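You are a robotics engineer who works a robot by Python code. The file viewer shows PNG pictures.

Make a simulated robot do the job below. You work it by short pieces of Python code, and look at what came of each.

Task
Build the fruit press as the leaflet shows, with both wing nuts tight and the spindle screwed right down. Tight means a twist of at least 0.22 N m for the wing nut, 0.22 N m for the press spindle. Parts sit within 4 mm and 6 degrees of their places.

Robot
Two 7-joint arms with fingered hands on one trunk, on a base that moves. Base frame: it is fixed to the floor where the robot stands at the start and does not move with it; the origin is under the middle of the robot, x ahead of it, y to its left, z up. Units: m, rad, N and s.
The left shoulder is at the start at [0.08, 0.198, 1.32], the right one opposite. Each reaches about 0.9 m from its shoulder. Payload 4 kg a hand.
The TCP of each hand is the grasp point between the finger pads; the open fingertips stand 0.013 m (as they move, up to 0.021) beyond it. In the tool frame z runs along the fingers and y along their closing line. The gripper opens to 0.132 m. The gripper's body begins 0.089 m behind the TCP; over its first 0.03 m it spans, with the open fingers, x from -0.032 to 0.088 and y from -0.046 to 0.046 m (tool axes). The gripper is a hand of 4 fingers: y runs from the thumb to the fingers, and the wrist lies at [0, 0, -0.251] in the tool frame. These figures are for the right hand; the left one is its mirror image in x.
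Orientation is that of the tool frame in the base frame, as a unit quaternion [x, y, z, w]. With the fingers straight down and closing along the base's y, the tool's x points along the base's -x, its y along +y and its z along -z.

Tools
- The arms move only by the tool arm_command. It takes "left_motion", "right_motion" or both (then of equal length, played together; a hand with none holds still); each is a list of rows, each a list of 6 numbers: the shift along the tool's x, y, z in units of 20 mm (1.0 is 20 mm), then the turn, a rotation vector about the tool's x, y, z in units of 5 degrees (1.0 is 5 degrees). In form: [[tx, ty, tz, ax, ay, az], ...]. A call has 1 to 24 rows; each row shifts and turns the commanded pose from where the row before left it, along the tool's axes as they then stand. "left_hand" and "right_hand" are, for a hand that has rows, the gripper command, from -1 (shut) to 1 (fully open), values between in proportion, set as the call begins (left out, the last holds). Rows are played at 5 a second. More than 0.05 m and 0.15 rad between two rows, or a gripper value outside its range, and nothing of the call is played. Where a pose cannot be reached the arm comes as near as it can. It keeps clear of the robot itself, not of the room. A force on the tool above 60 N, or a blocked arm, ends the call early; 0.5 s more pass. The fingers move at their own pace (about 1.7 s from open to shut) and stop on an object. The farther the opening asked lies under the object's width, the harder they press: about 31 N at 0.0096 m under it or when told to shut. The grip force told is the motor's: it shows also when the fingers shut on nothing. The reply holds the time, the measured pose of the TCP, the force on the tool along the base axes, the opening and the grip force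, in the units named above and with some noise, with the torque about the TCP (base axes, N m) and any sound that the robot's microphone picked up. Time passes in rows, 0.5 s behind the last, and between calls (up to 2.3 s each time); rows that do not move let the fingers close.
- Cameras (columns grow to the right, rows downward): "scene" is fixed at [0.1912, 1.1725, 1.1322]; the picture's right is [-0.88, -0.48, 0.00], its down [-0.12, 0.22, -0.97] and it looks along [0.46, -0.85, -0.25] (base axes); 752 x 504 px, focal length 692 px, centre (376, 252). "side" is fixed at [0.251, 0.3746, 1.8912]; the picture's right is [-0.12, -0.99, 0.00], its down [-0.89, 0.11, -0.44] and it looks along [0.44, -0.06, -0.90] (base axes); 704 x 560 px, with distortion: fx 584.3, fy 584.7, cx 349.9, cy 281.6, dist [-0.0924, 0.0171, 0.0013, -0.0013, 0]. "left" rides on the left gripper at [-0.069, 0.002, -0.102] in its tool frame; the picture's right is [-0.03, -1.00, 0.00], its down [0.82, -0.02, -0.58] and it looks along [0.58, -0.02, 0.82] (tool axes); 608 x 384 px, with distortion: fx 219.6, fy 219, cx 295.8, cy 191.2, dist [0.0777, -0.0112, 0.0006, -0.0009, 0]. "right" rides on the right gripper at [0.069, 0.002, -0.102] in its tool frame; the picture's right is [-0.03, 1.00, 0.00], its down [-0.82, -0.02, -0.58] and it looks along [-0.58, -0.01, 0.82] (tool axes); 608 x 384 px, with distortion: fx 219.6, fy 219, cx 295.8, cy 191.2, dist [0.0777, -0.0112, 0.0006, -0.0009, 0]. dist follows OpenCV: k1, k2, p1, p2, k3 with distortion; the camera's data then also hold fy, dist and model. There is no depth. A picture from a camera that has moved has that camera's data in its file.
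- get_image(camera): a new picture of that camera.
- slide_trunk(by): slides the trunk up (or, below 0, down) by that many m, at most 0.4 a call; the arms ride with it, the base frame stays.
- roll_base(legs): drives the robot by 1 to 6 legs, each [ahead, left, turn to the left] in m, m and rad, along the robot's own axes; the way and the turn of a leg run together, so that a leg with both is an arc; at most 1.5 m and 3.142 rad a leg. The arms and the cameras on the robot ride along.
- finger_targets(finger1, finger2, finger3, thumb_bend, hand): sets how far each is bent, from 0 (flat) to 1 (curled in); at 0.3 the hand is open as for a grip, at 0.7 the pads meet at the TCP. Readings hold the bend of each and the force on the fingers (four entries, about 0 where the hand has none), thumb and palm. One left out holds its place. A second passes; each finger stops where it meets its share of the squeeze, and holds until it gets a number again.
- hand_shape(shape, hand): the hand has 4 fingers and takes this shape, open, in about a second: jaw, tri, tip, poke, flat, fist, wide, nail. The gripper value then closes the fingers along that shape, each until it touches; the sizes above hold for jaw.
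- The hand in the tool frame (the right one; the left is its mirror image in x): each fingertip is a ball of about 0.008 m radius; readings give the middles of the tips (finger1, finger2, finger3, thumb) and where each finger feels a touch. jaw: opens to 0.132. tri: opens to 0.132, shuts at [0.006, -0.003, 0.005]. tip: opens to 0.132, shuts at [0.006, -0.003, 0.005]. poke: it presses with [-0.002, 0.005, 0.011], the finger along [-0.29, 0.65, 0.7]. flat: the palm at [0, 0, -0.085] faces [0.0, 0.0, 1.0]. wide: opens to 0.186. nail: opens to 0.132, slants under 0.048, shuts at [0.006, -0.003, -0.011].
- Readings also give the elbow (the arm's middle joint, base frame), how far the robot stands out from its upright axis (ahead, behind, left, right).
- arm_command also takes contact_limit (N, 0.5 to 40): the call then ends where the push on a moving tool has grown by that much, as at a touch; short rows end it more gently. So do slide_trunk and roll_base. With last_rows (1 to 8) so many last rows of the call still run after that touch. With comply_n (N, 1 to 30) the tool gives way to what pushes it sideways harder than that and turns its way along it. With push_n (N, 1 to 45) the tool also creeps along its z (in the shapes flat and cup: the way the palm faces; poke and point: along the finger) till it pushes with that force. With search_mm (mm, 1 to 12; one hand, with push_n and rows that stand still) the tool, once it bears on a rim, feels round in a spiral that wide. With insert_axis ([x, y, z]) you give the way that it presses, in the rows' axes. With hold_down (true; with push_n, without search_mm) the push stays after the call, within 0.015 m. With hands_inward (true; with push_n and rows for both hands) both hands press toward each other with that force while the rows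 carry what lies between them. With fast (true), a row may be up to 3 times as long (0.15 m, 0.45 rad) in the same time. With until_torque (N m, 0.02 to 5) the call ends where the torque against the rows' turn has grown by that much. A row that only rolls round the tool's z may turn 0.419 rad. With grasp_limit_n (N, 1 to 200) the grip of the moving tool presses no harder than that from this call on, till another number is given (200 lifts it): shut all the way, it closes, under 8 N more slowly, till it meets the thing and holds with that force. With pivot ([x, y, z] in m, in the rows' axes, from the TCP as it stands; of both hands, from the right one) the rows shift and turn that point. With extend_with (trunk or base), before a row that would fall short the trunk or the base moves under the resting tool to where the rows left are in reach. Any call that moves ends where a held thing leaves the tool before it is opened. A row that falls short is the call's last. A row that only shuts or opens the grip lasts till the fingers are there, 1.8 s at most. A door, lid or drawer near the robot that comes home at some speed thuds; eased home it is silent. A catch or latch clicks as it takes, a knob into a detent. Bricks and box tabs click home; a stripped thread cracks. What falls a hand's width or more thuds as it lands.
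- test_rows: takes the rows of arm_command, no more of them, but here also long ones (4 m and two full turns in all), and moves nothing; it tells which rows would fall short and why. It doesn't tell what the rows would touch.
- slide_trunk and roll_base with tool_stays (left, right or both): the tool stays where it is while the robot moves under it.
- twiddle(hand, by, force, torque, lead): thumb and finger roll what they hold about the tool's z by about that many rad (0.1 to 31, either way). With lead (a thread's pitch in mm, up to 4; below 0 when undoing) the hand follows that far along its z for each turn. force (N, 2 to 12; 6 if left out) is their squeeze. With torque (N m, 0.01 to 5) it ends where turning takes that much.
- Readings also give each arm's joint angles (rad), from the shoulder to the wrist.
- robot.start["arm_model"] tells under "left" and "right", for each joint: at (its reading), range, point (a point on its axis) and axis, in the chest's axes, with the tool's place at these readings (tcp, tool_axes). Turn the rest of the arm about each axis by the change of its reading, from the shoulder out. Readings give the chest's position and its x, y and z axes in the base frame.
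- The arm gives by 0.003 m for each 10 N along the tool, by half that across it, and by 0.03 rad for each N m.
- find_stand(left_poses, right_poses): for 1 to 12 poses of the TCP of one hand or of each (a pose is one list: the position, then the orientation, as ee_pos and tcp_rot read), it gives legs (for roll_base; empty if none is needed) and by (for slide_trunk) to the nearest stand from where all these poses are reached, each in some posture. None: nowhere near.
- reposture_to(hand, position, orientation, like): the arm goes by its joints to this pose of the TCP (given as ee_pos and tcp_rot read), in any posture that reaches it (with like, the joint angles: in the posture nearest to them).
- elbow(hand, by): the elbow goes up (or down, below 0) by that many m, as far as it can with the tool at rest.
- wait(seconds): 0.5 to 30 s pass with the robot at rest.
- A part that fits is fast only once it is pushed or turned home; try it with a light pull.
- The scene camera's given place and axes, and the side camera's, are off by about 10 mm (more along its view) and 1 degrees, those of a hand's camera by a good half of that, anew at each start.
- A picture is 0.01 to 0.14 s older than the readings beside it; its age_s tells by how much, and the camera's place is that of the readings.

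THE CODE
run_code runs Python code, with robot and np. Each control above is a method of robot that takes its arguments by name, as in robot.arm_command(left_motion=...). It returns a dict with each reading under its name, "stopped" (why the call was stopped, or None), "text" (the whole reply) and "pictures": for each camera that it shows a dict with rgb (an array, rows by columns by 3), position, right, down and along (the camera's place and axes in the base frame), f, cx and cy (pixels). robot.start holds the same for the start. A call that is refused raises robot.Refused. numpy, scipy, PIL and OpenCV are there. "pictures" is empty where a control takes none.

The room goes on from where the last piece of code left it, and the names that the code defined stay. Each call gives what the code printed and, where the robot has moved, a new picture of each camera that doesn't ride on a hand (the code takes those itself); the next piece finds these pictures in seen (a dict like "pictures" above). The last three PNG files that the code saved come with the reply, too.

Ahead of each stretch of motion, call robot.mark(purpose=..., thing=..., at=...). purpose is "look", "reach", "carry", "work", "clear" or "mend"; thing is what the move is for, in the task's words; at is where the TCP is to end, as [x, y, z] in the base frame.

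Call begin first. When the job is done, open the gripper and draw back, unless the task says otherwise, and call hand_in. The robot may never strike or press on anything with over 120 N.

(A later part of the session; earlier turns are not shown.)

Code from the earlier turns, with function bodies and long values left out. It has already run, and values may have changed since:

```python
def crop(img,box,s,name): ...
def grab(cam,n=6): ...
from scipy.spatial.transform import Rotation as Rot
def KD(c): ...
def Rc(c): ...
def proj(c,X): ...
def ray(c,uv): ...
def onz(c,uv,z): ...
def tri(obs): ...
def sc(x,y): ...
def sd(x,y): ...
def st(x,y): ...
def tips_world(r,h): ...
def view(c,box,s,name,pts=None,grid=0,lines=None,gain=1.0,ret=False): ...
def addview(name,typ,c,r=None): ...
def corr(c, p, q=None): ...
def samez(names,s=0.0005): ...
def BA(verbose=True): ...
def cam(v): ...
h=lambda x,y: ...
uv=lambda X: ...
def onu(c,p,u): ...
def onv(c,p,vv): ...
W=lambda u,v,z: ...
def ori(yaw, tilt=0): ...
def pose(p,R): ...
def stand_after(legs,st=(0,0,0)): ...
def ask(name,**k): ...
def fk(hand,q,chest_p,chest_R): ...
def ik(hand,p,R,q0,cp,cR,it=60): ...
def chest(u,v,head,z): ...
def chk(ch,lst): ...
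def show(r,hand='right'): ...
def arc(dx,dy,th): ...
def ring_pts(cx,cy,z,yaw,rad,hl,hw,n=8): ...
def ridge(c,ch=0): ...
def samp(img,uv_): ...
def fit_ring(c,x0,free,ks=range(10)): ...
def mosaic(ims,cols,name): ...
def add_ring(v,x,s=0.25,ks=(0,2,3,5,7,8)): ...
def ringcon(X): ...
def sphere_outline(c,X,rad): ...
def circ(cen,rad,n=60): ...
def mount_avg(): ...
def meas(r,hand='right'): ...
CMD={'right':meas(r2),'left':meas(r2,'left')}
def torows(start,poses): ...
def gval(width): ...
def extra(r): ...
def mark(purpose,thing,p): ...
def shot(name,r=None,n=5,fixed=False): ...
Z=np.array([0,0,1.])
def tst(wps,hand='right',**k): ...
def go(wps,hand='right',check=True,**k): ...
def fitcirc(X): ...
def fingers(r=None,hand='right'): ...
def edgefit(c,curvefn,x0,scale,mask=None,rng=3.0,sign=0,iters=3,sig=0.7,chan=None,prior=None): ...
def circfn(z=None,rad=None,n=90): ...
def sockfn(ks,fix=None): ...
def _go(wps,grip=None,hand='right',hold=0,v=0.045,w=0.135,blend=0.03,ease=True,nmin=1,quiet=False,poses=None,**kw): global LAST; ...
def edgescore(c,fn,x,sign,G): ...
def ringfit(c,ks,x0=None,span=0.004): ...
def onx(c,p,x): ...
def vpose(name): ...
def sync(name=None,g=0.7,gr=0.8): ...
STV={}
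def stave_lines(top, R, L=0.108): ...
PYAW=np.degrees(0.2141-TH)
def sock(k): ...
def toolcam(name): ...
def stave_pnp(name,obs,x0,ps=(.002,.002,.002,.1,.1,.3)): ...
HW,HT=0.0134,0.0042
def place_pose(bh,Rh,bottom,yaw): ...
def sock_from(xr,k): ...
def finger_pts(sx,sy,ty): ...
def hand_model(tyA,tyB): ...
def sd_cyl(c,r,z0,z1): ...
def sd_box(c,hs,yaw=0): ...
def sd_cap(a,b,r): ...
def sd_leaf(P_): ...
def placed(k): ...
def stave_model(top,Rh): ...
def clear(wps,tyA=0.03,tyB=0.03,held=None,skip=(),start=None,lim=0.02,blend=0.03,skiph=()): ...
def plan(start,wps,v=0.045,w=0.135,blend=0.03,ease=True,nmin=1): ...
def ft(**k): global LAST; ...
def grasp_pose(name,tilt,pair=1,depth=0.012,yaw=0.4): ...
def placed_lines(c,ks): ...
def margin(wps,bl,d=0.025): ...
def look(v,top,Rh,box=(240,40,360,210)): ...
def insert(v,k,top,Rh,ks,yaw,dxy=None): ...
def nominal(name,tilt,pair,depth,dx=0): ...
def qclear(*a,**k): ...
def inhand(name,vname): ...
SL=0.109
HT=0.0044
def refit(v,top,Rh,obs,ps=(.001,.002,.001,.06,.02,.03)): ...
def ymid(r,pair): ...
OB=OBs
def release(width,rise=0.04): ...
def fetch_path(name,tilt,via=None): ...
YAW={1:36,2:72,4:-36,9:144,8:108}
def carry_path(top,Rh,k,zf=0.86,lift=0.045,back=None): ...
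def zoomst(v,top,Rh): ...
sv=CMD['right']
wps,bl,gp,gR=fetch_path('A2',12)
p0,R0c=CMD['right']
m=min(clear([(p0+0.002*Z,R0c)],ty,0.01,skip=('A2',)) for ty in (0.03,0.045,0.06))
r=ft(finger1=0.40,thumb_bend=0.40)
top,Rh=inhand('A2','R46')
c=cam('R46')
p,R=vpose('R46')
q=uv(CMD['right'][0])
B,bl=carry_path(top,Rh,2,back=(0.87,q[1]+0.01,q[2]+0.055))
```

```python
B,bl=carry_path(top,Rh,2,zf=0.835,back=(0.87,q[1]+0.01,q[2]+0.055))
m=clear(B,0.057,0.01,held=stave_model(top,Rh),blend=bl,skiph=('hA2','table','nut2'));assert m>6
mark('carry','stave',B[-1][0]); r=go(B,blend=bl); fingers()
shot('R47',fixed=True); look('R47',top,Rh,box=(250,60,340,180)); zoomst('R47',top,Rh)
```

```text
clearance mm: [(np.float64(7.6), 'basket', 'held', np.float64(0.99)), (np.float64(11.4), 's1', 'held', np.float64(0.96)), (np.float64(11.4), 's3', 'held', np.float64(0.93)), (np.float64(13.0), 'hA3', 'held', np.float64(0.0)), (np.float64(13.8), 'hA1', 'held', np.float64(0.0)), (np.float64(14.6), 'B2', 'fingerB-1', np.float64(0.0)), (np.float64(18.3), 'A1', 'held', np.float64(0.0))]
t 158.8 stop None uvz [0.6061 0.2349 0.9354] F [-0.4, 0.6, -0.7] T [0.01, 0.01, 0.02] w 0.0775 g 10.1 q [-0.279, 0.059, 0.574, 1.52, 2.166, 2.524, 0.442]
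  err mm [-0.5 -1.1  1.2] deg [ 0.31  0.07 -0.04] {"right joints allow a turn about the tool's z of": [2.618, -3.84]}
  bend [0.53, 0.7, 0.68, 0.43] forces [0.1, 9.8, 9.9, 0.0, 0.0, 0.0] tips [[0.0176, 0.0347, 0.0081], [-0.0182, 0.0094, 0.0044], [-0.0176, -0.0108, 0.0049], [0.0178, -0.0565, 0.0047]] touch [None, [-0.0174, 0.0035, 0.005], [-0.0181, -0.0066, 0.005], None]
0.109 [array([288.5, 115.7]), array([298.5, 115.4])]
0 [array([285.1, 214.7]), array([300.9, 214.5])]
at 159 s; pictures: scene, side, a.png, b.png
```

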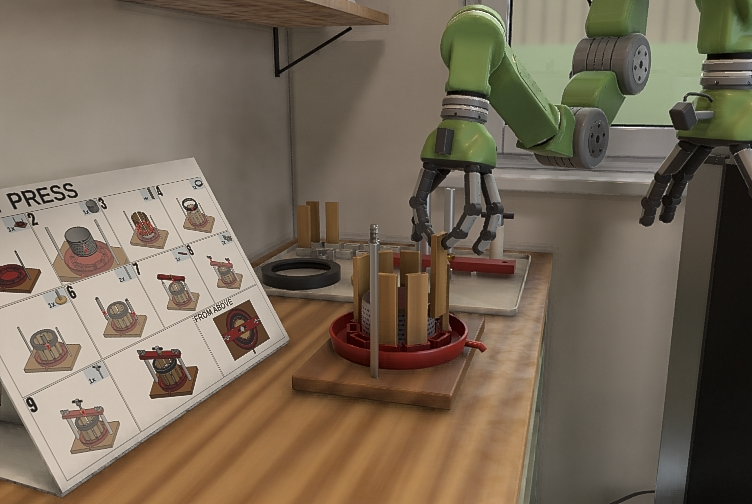

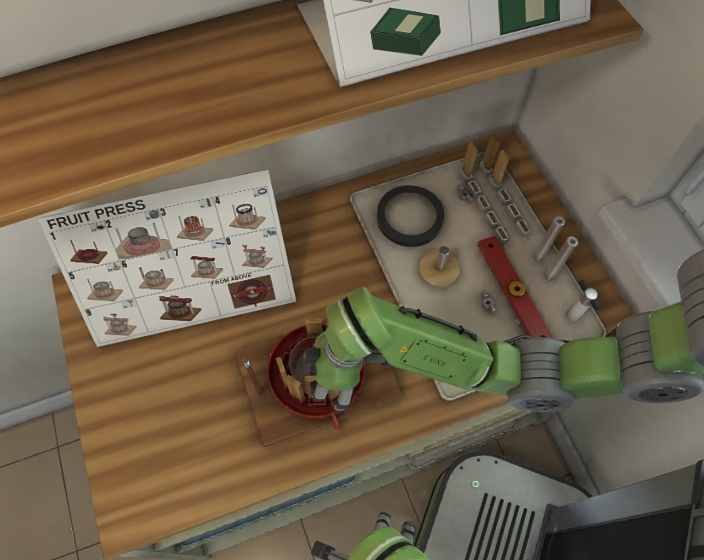

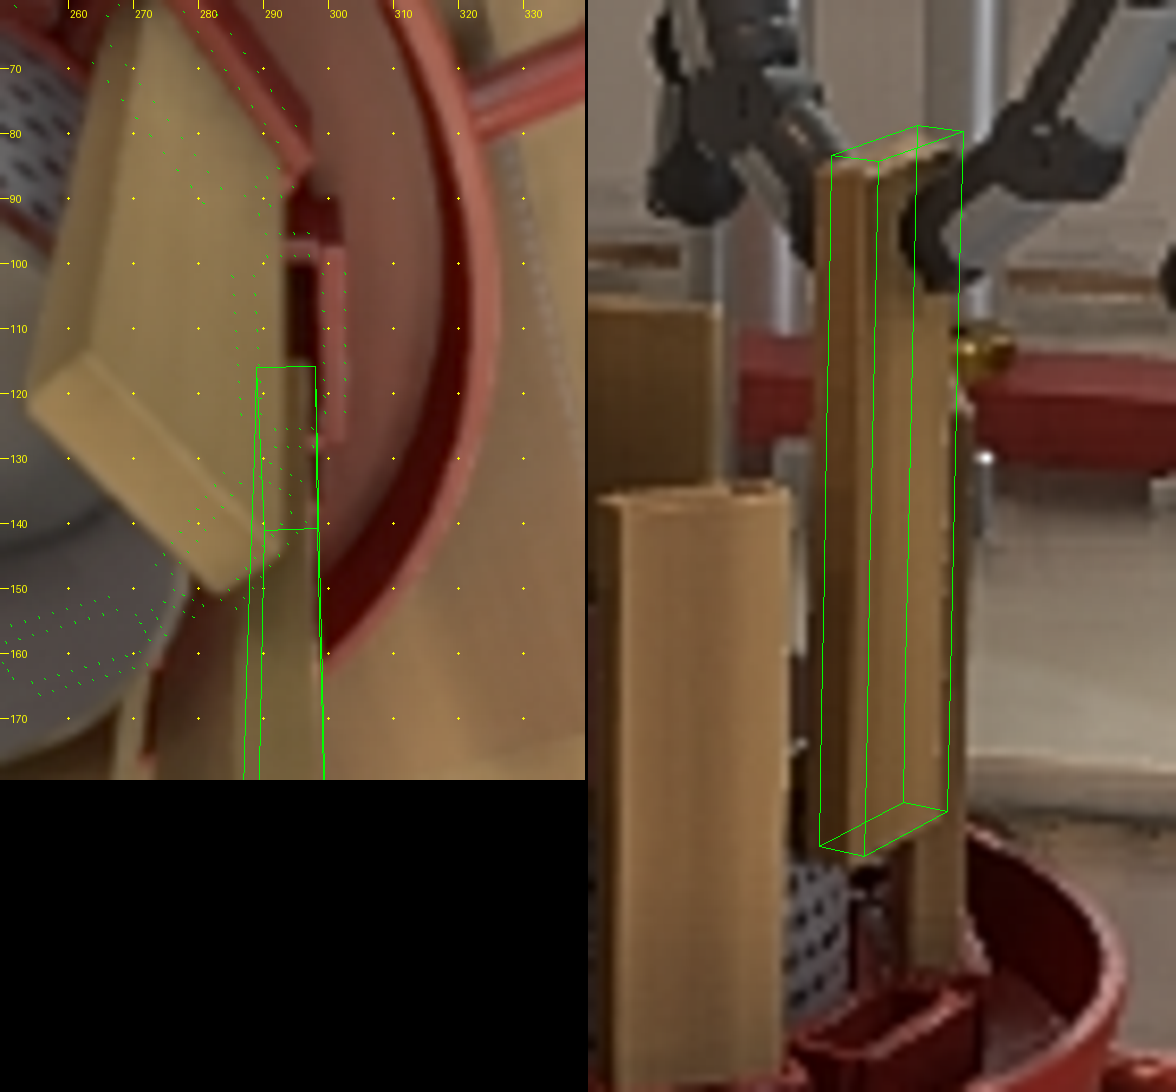

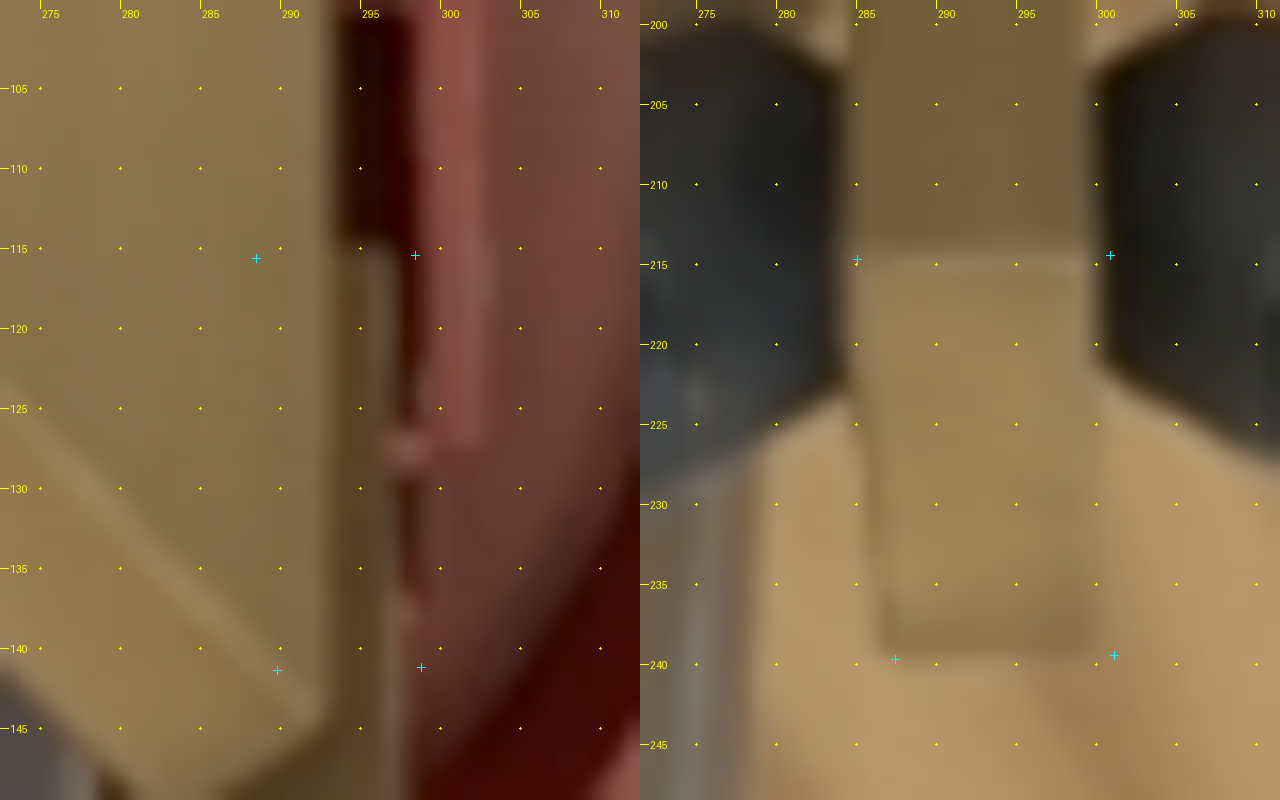

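```python
obs=[((HW,HT,SL),(297.3,114.7)),((HW,-HT,0),(284.2,214.7)),((HW,HT,0),(300.1,214.4)),((-HW,-HT,0),(286.4,239.8)),((-HW,HT,0),(300.2,239.5))]
top,Rh=refit('R47',top,Rh,obs)
mark('work','stave',CMD['right'][0]-0.047*Z)
z=insert('R47',2,top,Rh,[2],PYAW+YAW[2],dxy=(0.0003,0.0008))
```

```text
in hand [-0.021  -0.0012 -0.0057] [ 0.0461 12.2641  0.3609] was [-0.0213 -0.0007 -0.0054] [-0.2803 12.0166  0.079 ] res 0.3
offset [ -0.4586   2.4318 -31.271 ]
t 161.6 stop stopped in row 11 (right hand): the force on the tool changed by as much as was asked; the commanded pose now lies on the row's line, as far along as the tool got uvz [0.607  0.2378 0.8876] F [0.4, -0.4, 0.5] T [-0.02, 0.06, -0.03] w 0.0775 g 8.4 q [-0.281, 0.082, 0.429, 1.527, 2.323, 2.309, 0.586]
  err mm [ 0.5  0.6 -0. ] deg [-0.3  -0.19  0.21] {"right joints allow a turn about the tool's z of": [2.443, -3.665]}
  bend [0.53, 0.7, 0.68, 0.43] forces [0.0, 8.5, 8.4, 0.1, 0.0, 0.1] tips [[0.0176, 0.0347, 0.0081], [-0.0183, 0.008, 0.0056], [-0.0176, -0.0108, 0.0049], [0.0178, -0.0565, 0.0047]] touch [None, [-0.0177, 0.0025, 0.0044], [-0.0181, -0.0056, 0.0048], None]
foot z 0.7886
at 162 s; pictures: scene, side
```

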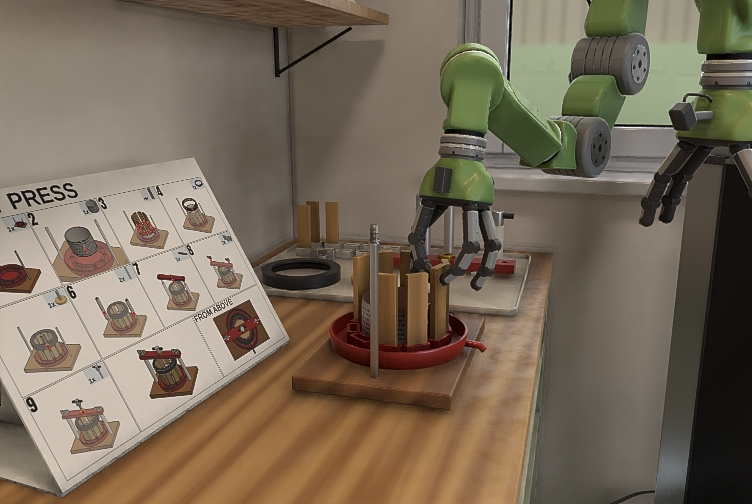

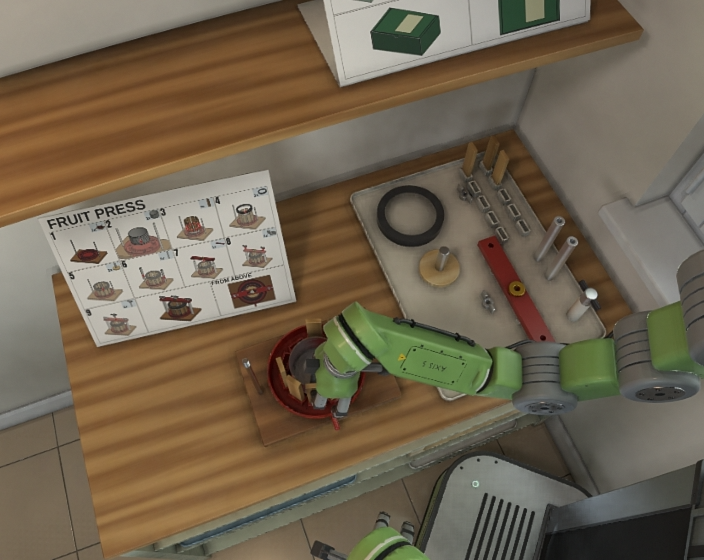

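```python
def next_stave(k,name,tilt,width=0.075,vn=None):
    global wps,bl,gp,gR
    sync(None,.6,.7);p0,R0c=CMD['right'];ty=width/2+0.008
    m=min(clear([(p0+0.04*Z,R0c)],ty,t) for t in (0.02,0.03,ty));assert m>4
    placed(k)
    sv=CMD['right'];CMD['right']=(p0+0.04*Z,R0c)
    wps,bl,gp,gR=fetch_path(name,tilt)
    m=clear(wps,0.023,0.023,blend=bl,skip=(name,));CMD['right']=sv
    assert m>4
    assert tst([(p0+0.04*Z,R0c)]+wps,blend=[0.01]+bl) is None
    r=release(width)
    wps,bl,gp,gR=fetch_path(name,tilt)
    mark('reach','stave',gp); r=go(wps,blend=bl,grip=gval(0.030)); fingers()
    shot(vn);c=cam(vn)
    view(c,(200,100,420,300),4,'a.png',lines=[proj(c,l) for l in stave_lines(STV[name],ori(0.4),SL)],gain=1.3)
    print(uv(meas(r)[0]-gp)*1000)
next_stave(2,'B2',15,vn='R48')
```

```text
clearance mm: [(np.float64(16.1), 's3', 'fingerA-1', np.float64(0.0)), (np.float64(16.7), 's5', 'fingerA-1', np.float64(0.0)), (np.float64(17.2), 's1', 'fingerB-1', np.float64(0.0))]
clearance mm: [(np.float64(16.1), 's3', 'fingerA-1', np.float64(0.0)), (np.float64(16.7), 's5', 'fingerA-1', np.float64(0.0))]
clearance mm: [(np.float64(16.1), 's3', 'fingerA-1', np.float64(0.0)), (np.float64(16.7), 's5', 'fingerA-1', np.float64(0.0))]
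clearance mm: [(np.float64(13.7), 's3', 'fingerA-1', np.float64(0.0))]
t 164.4 stop None uvz [0.6065 0.2365 0.9289] F [-0.3, 0.2, -0.1] T [0.01, 0.0, 0.07] w 0.0759 g 0.0 q [-0.279, 0.073, 0.55, 1.515, 2.19, 2.496, 0.454]
  err mm [-0.3 -1.1  1.3] deg [-0.09 -0.06  0.06] {"right joints allow a turn about the tool's z of": [2.618, -3.665]}
t 169.8 stop None uvz [ 0.9435 -0.3099  0.8634] F [-0.3, -0.3, 0.3] T [-0.01, 0.04, -0.03] w 0.0288 g 0.1 q [1.08, 0.394, 0.206, 1.274, 2.553, 1.984, 0.668]
  err mm [ 0.8 -0.7 -0.8] deg [-0.1   0.32 -0.04] {"right joints allow a turn about the tool's z of": [2.269, -3.665]}
  bend [0.61, 0.61, 0.61, 0.61] forces [0.0, 0.0, 0.0, 0.0, 0.1, 0.1] tips [[0.0181, 0.023, 0.004], [-0.0181, 0.0223, 0.0043], [-0.0177, -0.0224, 0.0047], [0.0176, -0.0231, 0.0042]] touch None
[ 0.7738 -0.6573 -0.805 ]
at 170 s; pictures: scene, side, a.png
```

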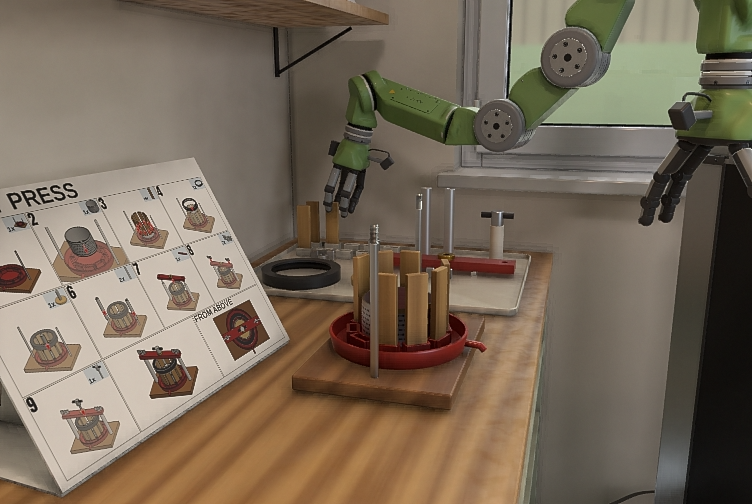

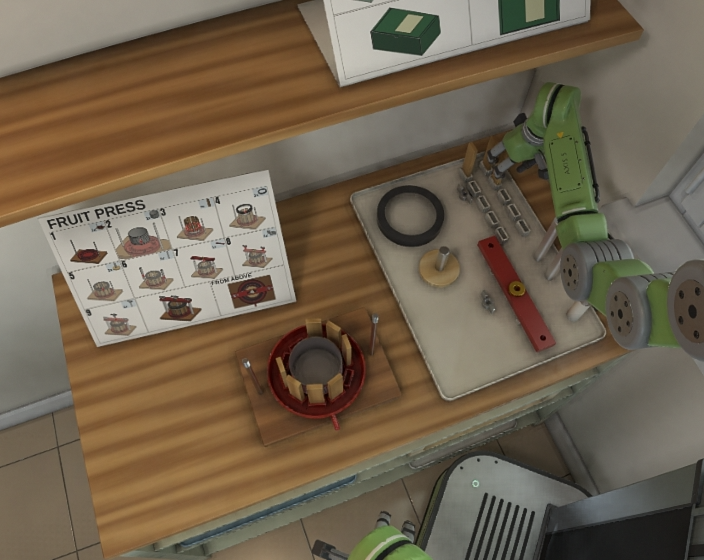

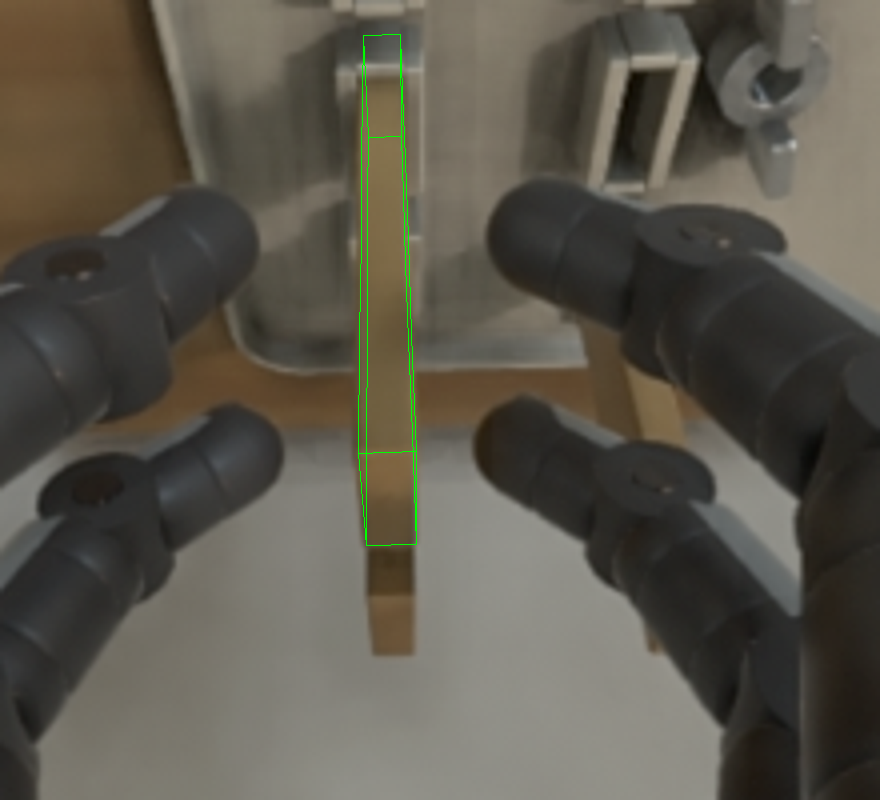

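```python
def grip_stave(name,vprev,vn,k,back_u=0.87,zf=0.835,idle=0.40):
    global top,Rh,B,bl,r
    sync(vprev,.6,.7);p0,R0c=CMD['right']
    m=min(clear([(p0+0.002*Z,R0c)],ty,0.01,skip=(name,)) for ty in (0.045,0.06));assert m>4
    r=go([],hold=1,grip=-1); fingers()
    r=ft(finger1=idle,thumb_bend=idle)
    shot(vn)
    top,Rh=inhand(name,vn); top[1]=ymid(r,-1); print(top, np.degrees(Rot.from_matrix(Rh).as_rotvec()))
    c=cam(vn);p,R=vpose(vn)
    view(c,(200,100,420,300),4,'a.png',lines=[proj(c,l) for l in stave_lines(p+R@top,R@Rh,SL)],gain=1.3)
    sync(vn,.5,.6); OB.pop(name,None)
    q=uv(CMD['right'][0])
    B,bl=carry_path(top,Rh,k,zf=zf,back=(back_u,q[1]+0.012,q[2]+0.055))
    print([uv(b[0]).round(3) for b in B])
    for ty in (0.057,0.0365): clear(B,ty,0.01,held=stave_model(top,Rh),blend=bl,skiph=('h'+name,'table'))
    print(tst(B,blend=bl),margin(B,bl))
    tp,tR=place_pose(top+Rh[:,2]*SL,Rh,np.r_[sock(k)[:2],0.788],PYAW+YAW[k])
    for ty in (0.057,0.0365): clear([(tp,tR)],ty,0.01,start=(tp+0.13*Z,tR))
grip_stave('B2','R48','R49',4)
```

```text
clearance mm: []
clearance mm: []
t 171.3 stop None uvz [ 0.9429 -0.3101  0.8639] F [-0.5, -0.4, -0.7] T [0.02, 0.07, 0.01] w 0.0008 g 24.1 q [1.08, 0.391, 0.208, 1.278, 2.552, 1.986, 0.667]
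  err mm [-0.3 -0.1 -1. ] deg [-0.05  0.17  0.02] {'right_mean force': [-0.34, 0.31, 0.01], "right joints allow a turn about the tool's z of": [2.269, -3.665]}
  bend [0.71, 0.7, 0.69, 0.71] forces [0.1, 12.3, 12.2, 0.0, 0.1, 0.0] tips [[0.0177, 0.0053, 0.0045], [-0.0178, 0.0091, 0.0051], [-0.0178, -0.0102, 0.0049], [0.0186, -0.0062, 0.0037]] touch [None, [-0.0173, 0.0026, 0.0045], [-0.0181, -0.0065, 0.0047], None]
t 172.4 stop None uvz [ 0.9429 -0.3102  0.8642] F [0.3, -0.1, 0.7] T [0.0, 0.02, 0.01] w 0.0784 g 10.4 q [1.08, 0.391, 0.208, 1.278, 2.552, 1.986, 0.667]
  bend [0.52, 0.7, 0.69, 0.43] forces [0.0, 10.0, 10.1, 0.1, 0.0, 0.0] tips [[0.0178, 0.0364, 0.0088], [-0.0178, 0.0091, 0.0051], [-0.0178, -0.0102, 0.0049], [0.0181, -0.0577, 0.0056]] touch [None, [-0.0177, 0.0036, 0.0047], [-0.0169, -0.0048, 0.0045], None]
[-0.0203 -0.0006 -0.0046] [-0.0784 14.7863 -0.1073]
[array([ 0.943, -0.31 ,  0.91 ]), array([ 0.87 , -0.298,  0.92 ]), array([ 0.82 , -0.17 ,  0.955]), array([0.775, 0.   , 1.01 ]), array([0.725, 0.17 , 1.03 ]), array([0.621, 0.196, 1.03 ]), array([0.621, 0.196, 0.934])]
clearance mm: [(np.float64(7.6), 'basket', 'held', np.float64(1.0)), (np.float64(11.4), 's3', 'held', np.float64(0.93)), (np.float64(11.4), 's5', 'held', np.float64(0.93)), (np.float64(13.2), 'hB3', 'held', np.float64(0.0)), (np.float64(13.6), 'hB1', 'held', np.float64(0.0)), (np.float64(18.1), 'B1', 'held', np.float64(0.0))]
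clearance mm: [(np.float64(7.6), 'basket', 'held', np.float64(1.0)), (np.float64(11.4), 's3', 'held', np.float64(0.93)), (np.float64(11.4), 's5', 'held', np.float64(0.93)), (np.float64(13.2), 'hB3', 'held', np.float64(0.0)), (np.float64(13.6), 'hB1', 'held', np.float64(0.0)), (np.float64(18.1), 'B1', 'held', np.float64(0.0))]
None None
clearance mm: [(np.float64(9.2), 's2', 'fingerA+1', np.float64(1.0)), (np.float64(11.1), 's1', 'fingerA+1', np.float64(1.0)), (np.float64(15.1), 's5', 'fingerB+1', np.float64(0.94)), (np.float64(15.3), 's3', 'fingerB+1', np.float64(0.97))]
clearance mm: [(np.float64(5.6), 's2', 'fingerA+1', np.float64(1.0)), (np.float64(9.4), 's3', 'fingerA+1', np.float64(0.85)), (np.float64(15.1), 's5', 'fingerB+1', np.float64(0.94)), (np.float64(17.1), 's1', 'fingerA+1', np.float64(1.0))]
at 172 s; pictures: scene, side, a.png
```

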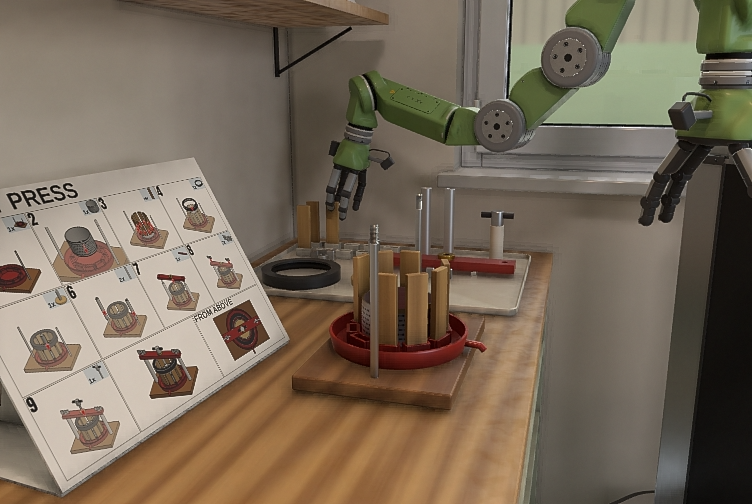

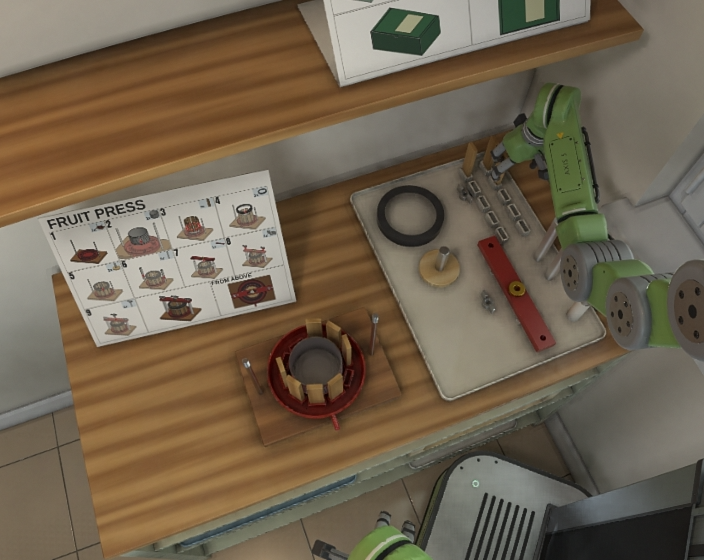

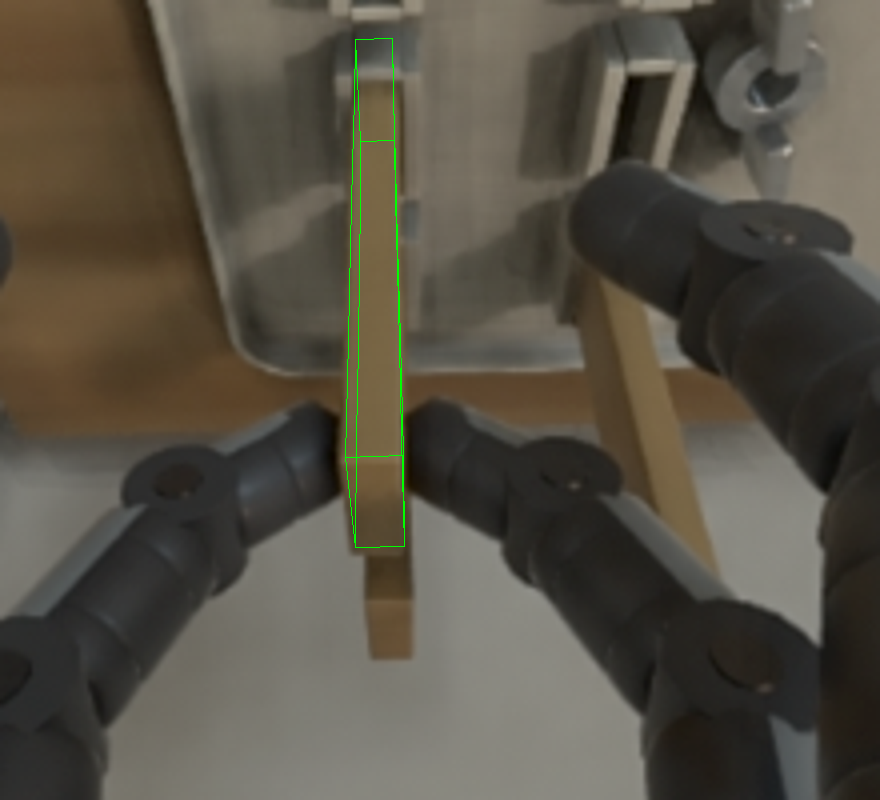

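```python
mark('carry','stave',B[-1][0]); r=go(B,blend=bl); fingers()
shot('R50',fixed=True); look('R50',top,Rh,box=(250,60,340,180)); zoomst('R50',top,Rh)
```

```text
t 177.9 stop None uvz [0.6203 0.1951 0.934 ] F [-0.8, 0.0, -0.6] T [-0.03, 0.0, 0.03] w 0.0809 g 9.5 q [-0.368, -0.124, 1.269, 0.733, 1.883, 2.51, 2.325]
  err mm [-0.5 -1.1 -0.4] deg [ 0.09 -0.05  0.24] {"right joints allow a turn about the tool's z of": [0.873, -5.585]}
  bend [0.51, 0.7, 0.69, 0.42] forces [0.0, 9.4, 9.4, 0.1, 0.0, 0.1] tips [[0.0182, 0.0377, 0.009], [-0.0178, 0.0091, 0.0051], [-0.0178, -0.0102, 0.0049], [0.0181, -0.0577, 0.0056]] touch [None, [-0.0174, 0.0037, 0.0047], [-0.018, -0.0044, 0.0053], None]
0.109 [array([287.8, 108.9]), array([298. , 108.7])]
0 [array([285.2, 213.4]), array([301.1, 213. ])]
at 178 s; pictures: scene, side, a.png, b.png
```

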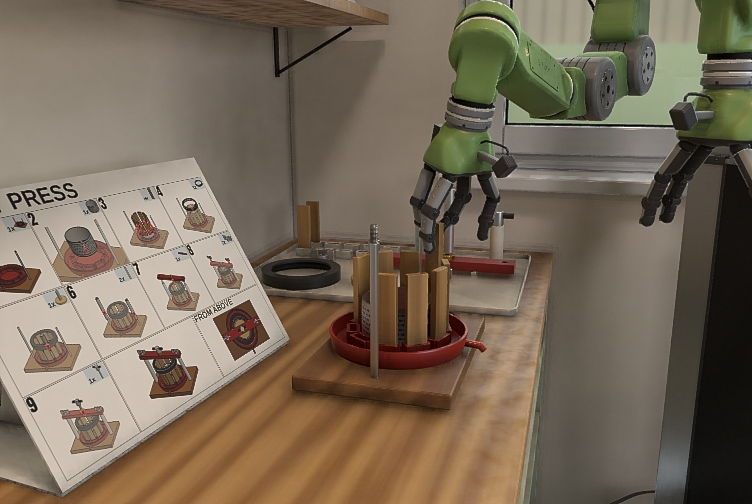

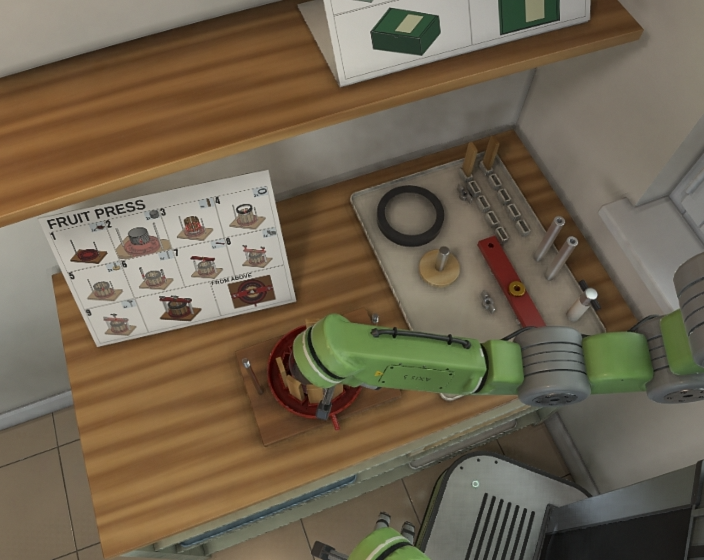

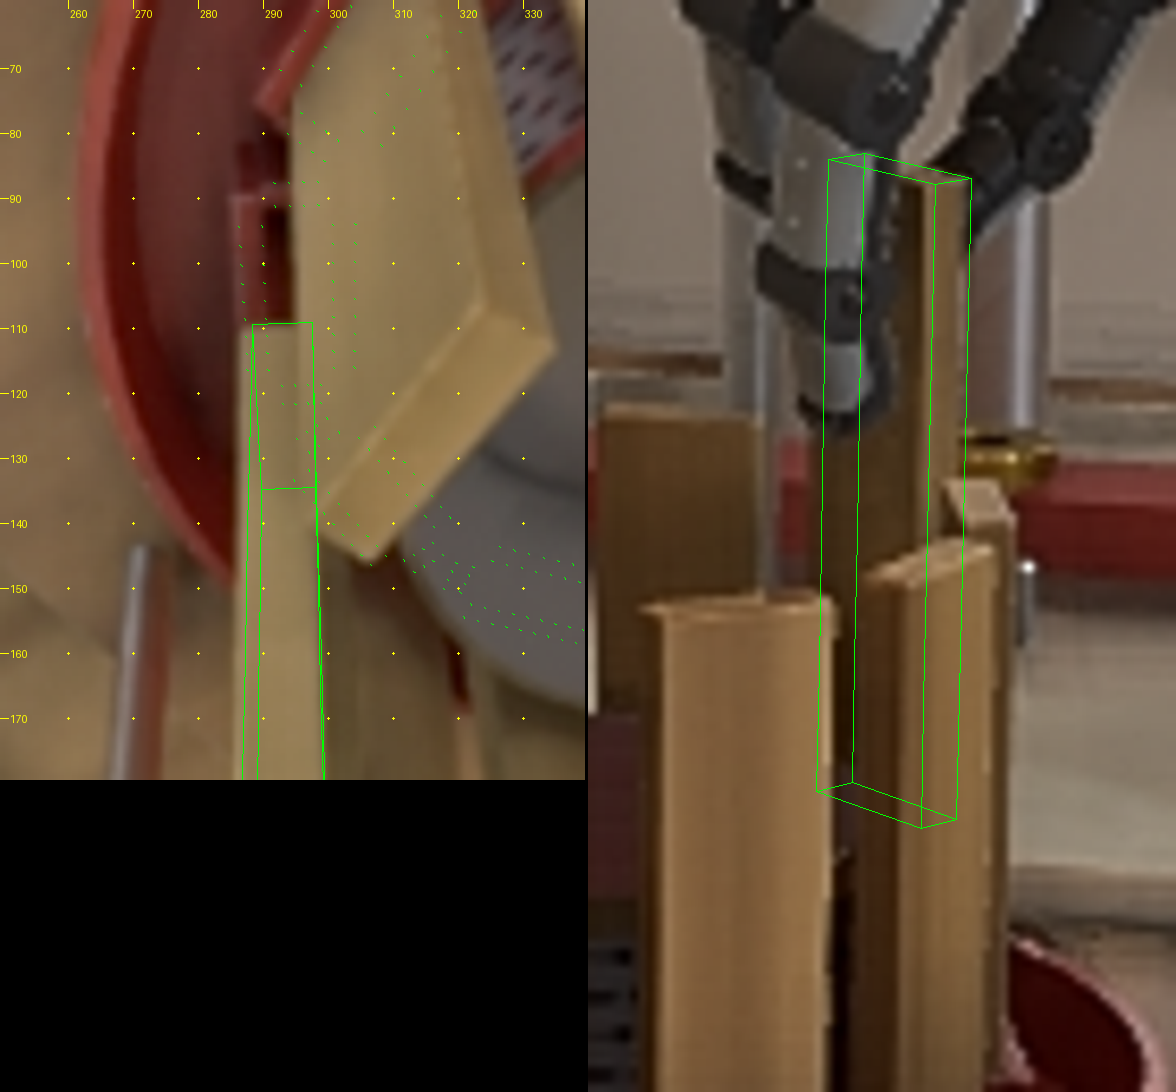

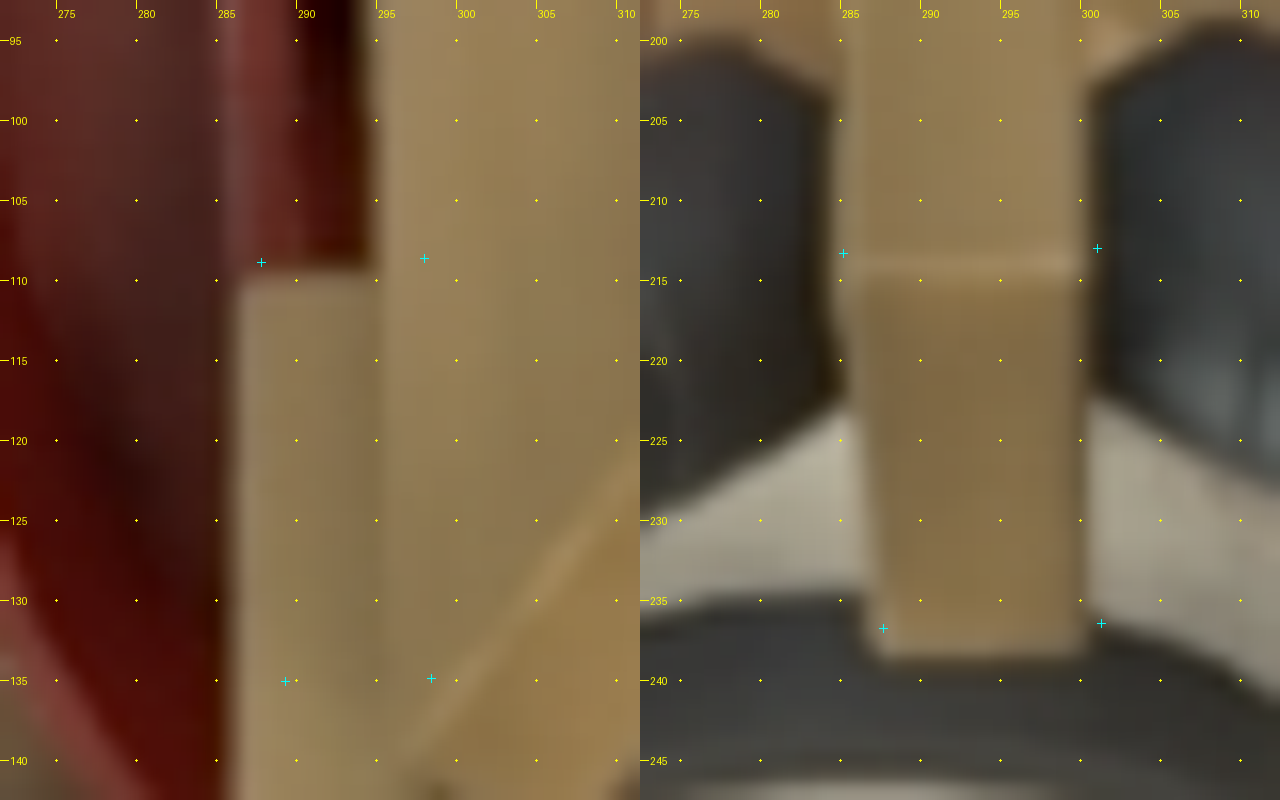

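```python
obs=[((HW,-HT,SL),(286.2,109.6)),((HW,-HT,0),(284.6,214.2)),((HW,HT,0),(300.4,213.9)),((-HW,-HT,0),(286.8,238.6)),((-HW,HT,0),(300.5,238.4))]
top,Rh=refit('R50',top,Rh,obs)
mark('work','stave',CMD['right'][0]-0.047*Z)
z=insert('R50',4,top,Rh,[4],PYAW+YAW[4],dxy=(0.0,-0.0005))
```

```text
in hand [-0.0201 -0.001  -0.0059] [ 0.52   14.4349  0.3074] was [-0.0203 -0.0006 -0.0046] [-0.0784 14.7863 -0.1073] res 1.2
offset [  1.9911   2.6602 -30.1981]
t 180.8 stop stopped in row 11 (right hand): the force on the tool changed by as much as was asked; the commanded pose now lies on the row's line, as far along as the tool got uvz [0.6225 0.1981 0.8865] F [-0.1, 0.7, 0.2] T [-0.01, -0.02, 0.0] w 0.0809 g 9.2 q [-0.363, -0.087, 1.08, 0.819, 1.997, 2.372, 2.442]
  err mm [ 1.2  2.4 -0. ] deg [-0.19  0.19 -0.34] {"right joints allow a turn about the tool's z of": [0.873, -5.76]}
  bend [0.51, 0.7, 0.69, 0.42] forces [0.0, 9.0, 9.0, 0.1, 0.0, 0.1] tips [[0.0182, 0.0377, 0.009], [-0.0178, 0.0091, 0.0051], [-0.018, -0.0092, 0.0051], [0.0181, -0.0577, 0.0056]] touch [None, [-0.0178, 0.0039, 0.0048], [-0.018, -0.0051, 0.0042], None]
foot z 0.7882
at 181 s; pictures: scene, side
```

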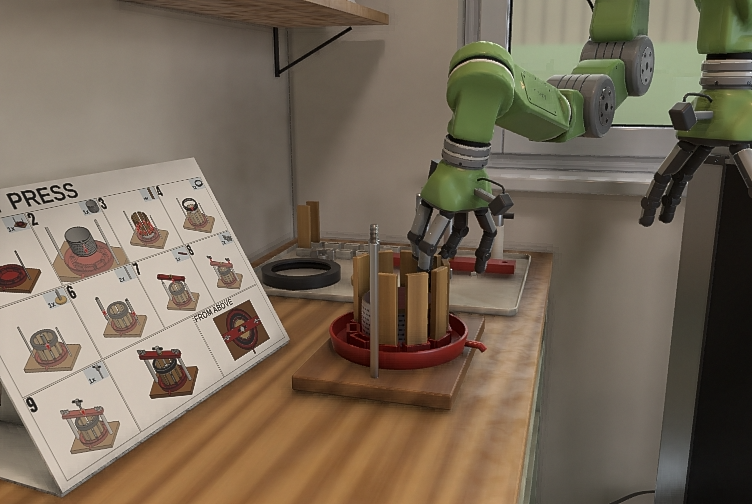

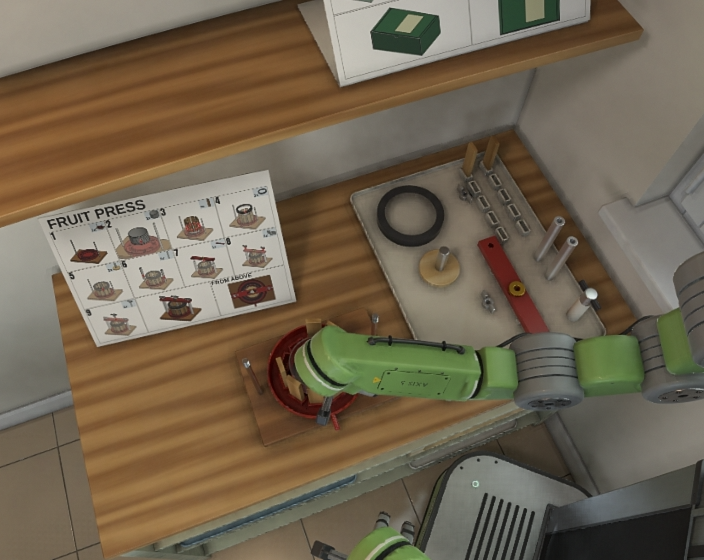

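```python
next_stave(4,'A1',15,vn='R51')
```

```text
clearance mm: [(np.float64(7.8), 's2', 'fingerA+1', np.float64(0.0)), (np.float64(13.4), 's1', 'fingerA+1', np.float64(0.0)), (np.float64(18.7), 's3', 'fingerA+1', np.float64(0.1)), (np.float64(19.0), 's5', 'fingerB+1', np.float64(0.0))]
clearance mm: [(np.float64(7.8), 's2', 'fingerA+1', np.float64(0.0)), (np.float64(13.4), 's1', 'fingerA+1', np.float64(0.0)), (np.float64(18.7), 's3', 'fingerA+1', np.float64(0.1))]
clearance mm: [(np.float64(7.8), 's2', 'fingerA+1', np.float64(0.0)), (np.float64(13.4), 's1', 'fingerA+1', np.float64(0.0)), (np.float64(18.7), 's3', 'fingerA+1', np.float64(0.1))]
clearance mm: [(np.float64(7.1), 'B1', 'fingerB-1', np.float64(1.0)), (np.float64(12.8), 's3', 'fingerA+1', np.float64(0.0)), (np.float64(13.8), 'rodR', 'fingerA-1', np.float64(0.22)), (np.float64(18.2), 's2', 'fingerA+1', np.float64(0.0))]
t 183.6 stop None uvz [0.6208 0.1973 0.9282] F [0.0, 0.2, -0.2] T [-0.03, -0.01, 0.03] w 0.0752 g 0.0 q [-0.365, -0.108, 1.216, 0.775, 1.897, 2.501, 2.328]
  err mm [-1.3  0.1  1.7] deg [ 0.09  0.11 -0.09] {"right joints allow a turn about the tool's z of": [0.873, -5.585]}
t 188.5 stop None uvz [ 0.9885 -0.2517  0.8627] F [-0.1, 0.2, 0.4] T [-0.03, 0.01, -0.05] w 0.0292 g 0.2 q [0.953, 0.3, 0.791, 0.574, 2.669, 1.682, 0.923]
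  err mm [ 1.2  2.  -1.5] deg [ 0.08 -0.05  0.09] {"right joints allow a turn about the tool's z of": [2.094, -4.014]}
  bend [0.61, 0.61, 0.61, 0.61] forces [0.0, 0.0, 0.1, 0.1, 0.1, 0.0] tips [[0.0178, 0.0234, 0.005], [-0.0182, 0.0232, 0.0048], [-0.018, -0.0232, 0.0054], [0.0177, -0.0231, 0.0054]] touch None
[ 1.1564  2.0201 -1.505 ]
at 189 s; pictures: scene, side, a.png
```

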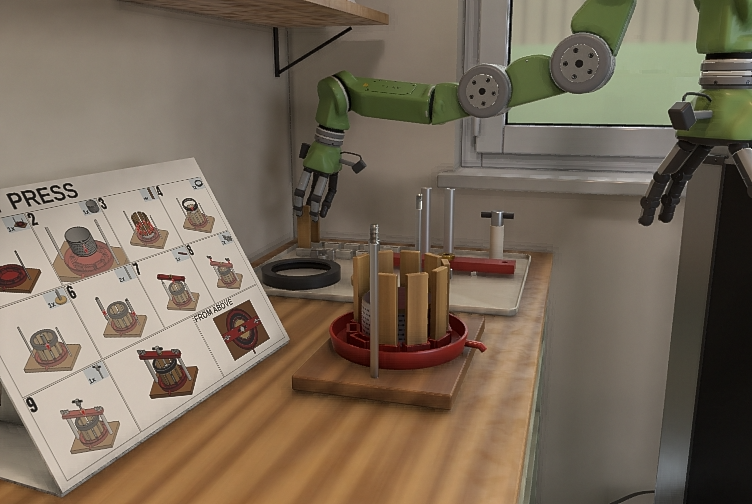

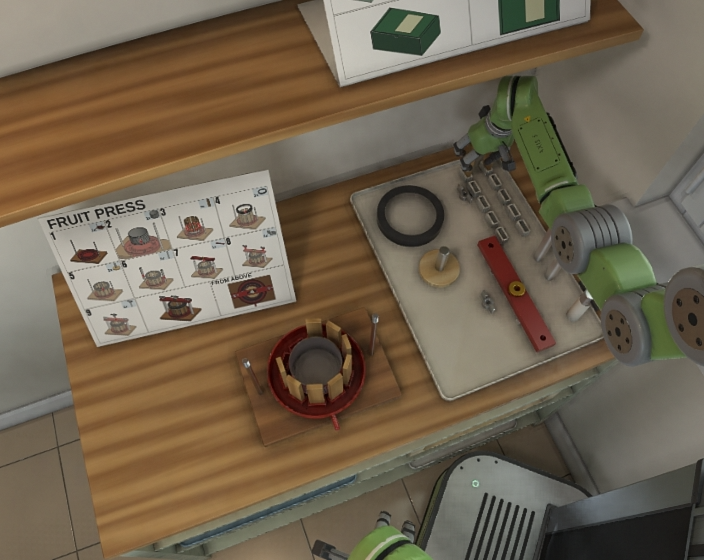

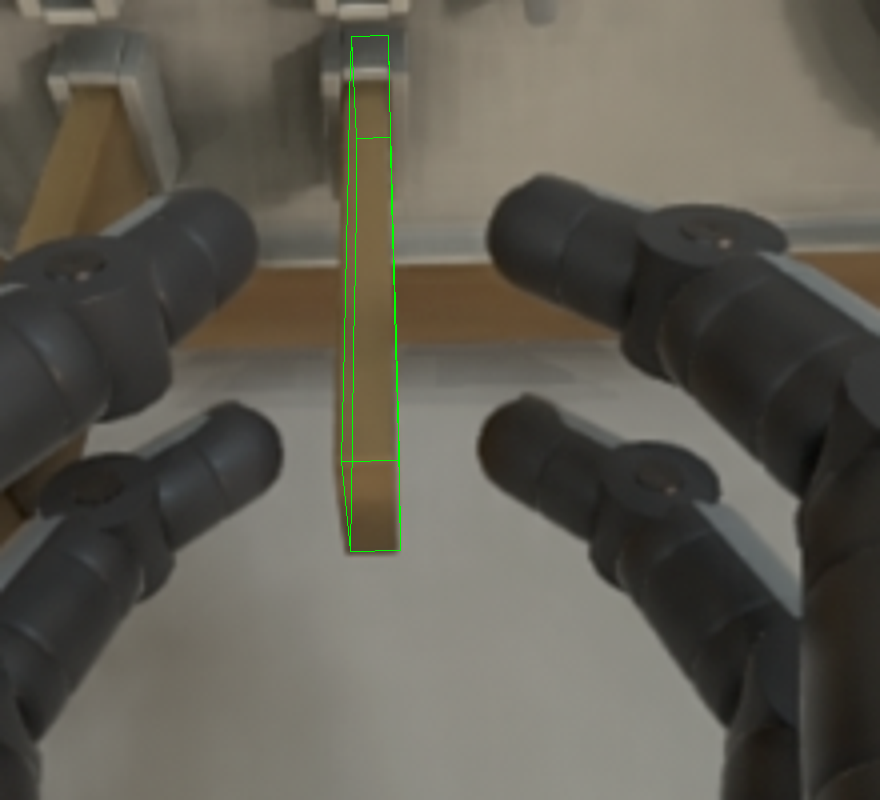

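```python
grip_stave('A1','R51','R52',9,back_u=0.88,idle=0.34)
```

```text
clearance mm: [(np.float64(13.9), 'B1', 'fingerB-1', np.float64(0.0))]
clearance mm: [(np.float64(12.7), 'B1', 'fingerA-1', np.float64(0.0))]
t 190.2 stop None uvz [ 0.9886 -0.2531  0.8626] F [0.9, 0.4, 0.1] T [-0.03, 0.01, -0.01] w 0.0018 g 23.6 q [0.953, 0.304, 0.789, 0.572, 2.67, 1.681, 0.923]
  err mm [ 0.7 -0.  -1.5] deg [0.04 0.03 0.04] {'right_mean force': [0.12, 0.2, -0.09], "right joints allow a turn about the tool's z of": [2.094, -4.014]}
  bend [0.72, 0.7, 0.7, 0.71] forces [0.0, 21.1, 21.3, 0.0, 0.1, 0.0] tips [[0.0185, 0.0042, 0.0042], [-0.0185, 0.0092, 0.0056], [-0.0176, -0.0091, 0.0052], [0.0185, -0.0044, 0.0031]] touch [None, [-0.0179, 0.0042, 0.0051], [-0.0184, -0.0047, 0.0057], None]
t 191.6 stop None uvz [ 0.9885 -0.253   0.8628] F [-1.2, 0.1, 0.8] T [0.04, 0.0, 0.03] w 0.0984 g 10.0 q [0.953, 0.304, 0.789, 0.572, 2.67, 1.681, 0.923]
  bend [0.47, 0.69, 0.69, 0.36] forces [0.0, 9.9, 9.9, 0.0, 0.0, 0.0] tips [[0.0182, 0.0449, 0.0117], [-0.0181, 0.0105, 0.0052], [-0.019, -0.01, 0.005], [0.0178, -0.0691, 0.0059]] touch [None, [-0.0189, 0.0038, 0.0042], [-0.0185, -0.005, 0.0052], None]
[-0.0196  0.0003 -0.0063] [ 0.0746 15.0996  0.0641]
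[array([ 0.988, -0.253,  0.909]), array([ 0.88 , -0.241,  0.919]), array([ 0.82 , -0.17 ,  0.955]), array([0.775, 0.   , 1.01 ]), array([0.725, 0.17 , 1.03 ]), array([0.723, 0.274, 1.03 ]), array([0.723, 0.274, 0.933])]
clearance mm: [(np.float64(7.6), 'basket', 'held', np.float64(1.0)), (np.float64(11.4), 's0', 'held', np.float64(0.93)), (np.float64(12.4), 'B1', 'fingerA-1', np.float64(0.0)), (np.float64(12.6), 'hA2', 'held', np.float64(0.0)), (np.float64(12.7), 'nut2', 'held', np.float64(0.0))]
clearance mm: [(np.float64(7.6), 'basket', 'held', np.float64(1.0)), (np.float64(11.4), 's0', 'held', np.float64(0.93)), (np.float64(12.6), 'hA2', 'held', np.float64(0.0)), (np.float64(12.7), 'nut2', 'held', np.float64(0.0)), (np.float64(13.7), 'B1', 'fingerB-1', np.float64(0.0))]
None None
clearance mm: [(np.float64(9.0), 's7', 'fingerA+1', np.float64(1.0)), (np.float64(11.9), 's6', 'fingerA+1', np.float64(1.0)), (np.float64(13.8), 's0', 'fingerB+1', np.float64(0.91))]
clearance mm: [(np.float64(5.5), 's7', 'fingerA+1', np.float64(1.0)), (np.float64(13.8), 's0', 'fingerB+1', np.float64(0.91)), (np.float64(17.7), 's6', 'fingerA+1', np.float64(1.0))]
at 192 s; pictures: scene, side, a.png
```

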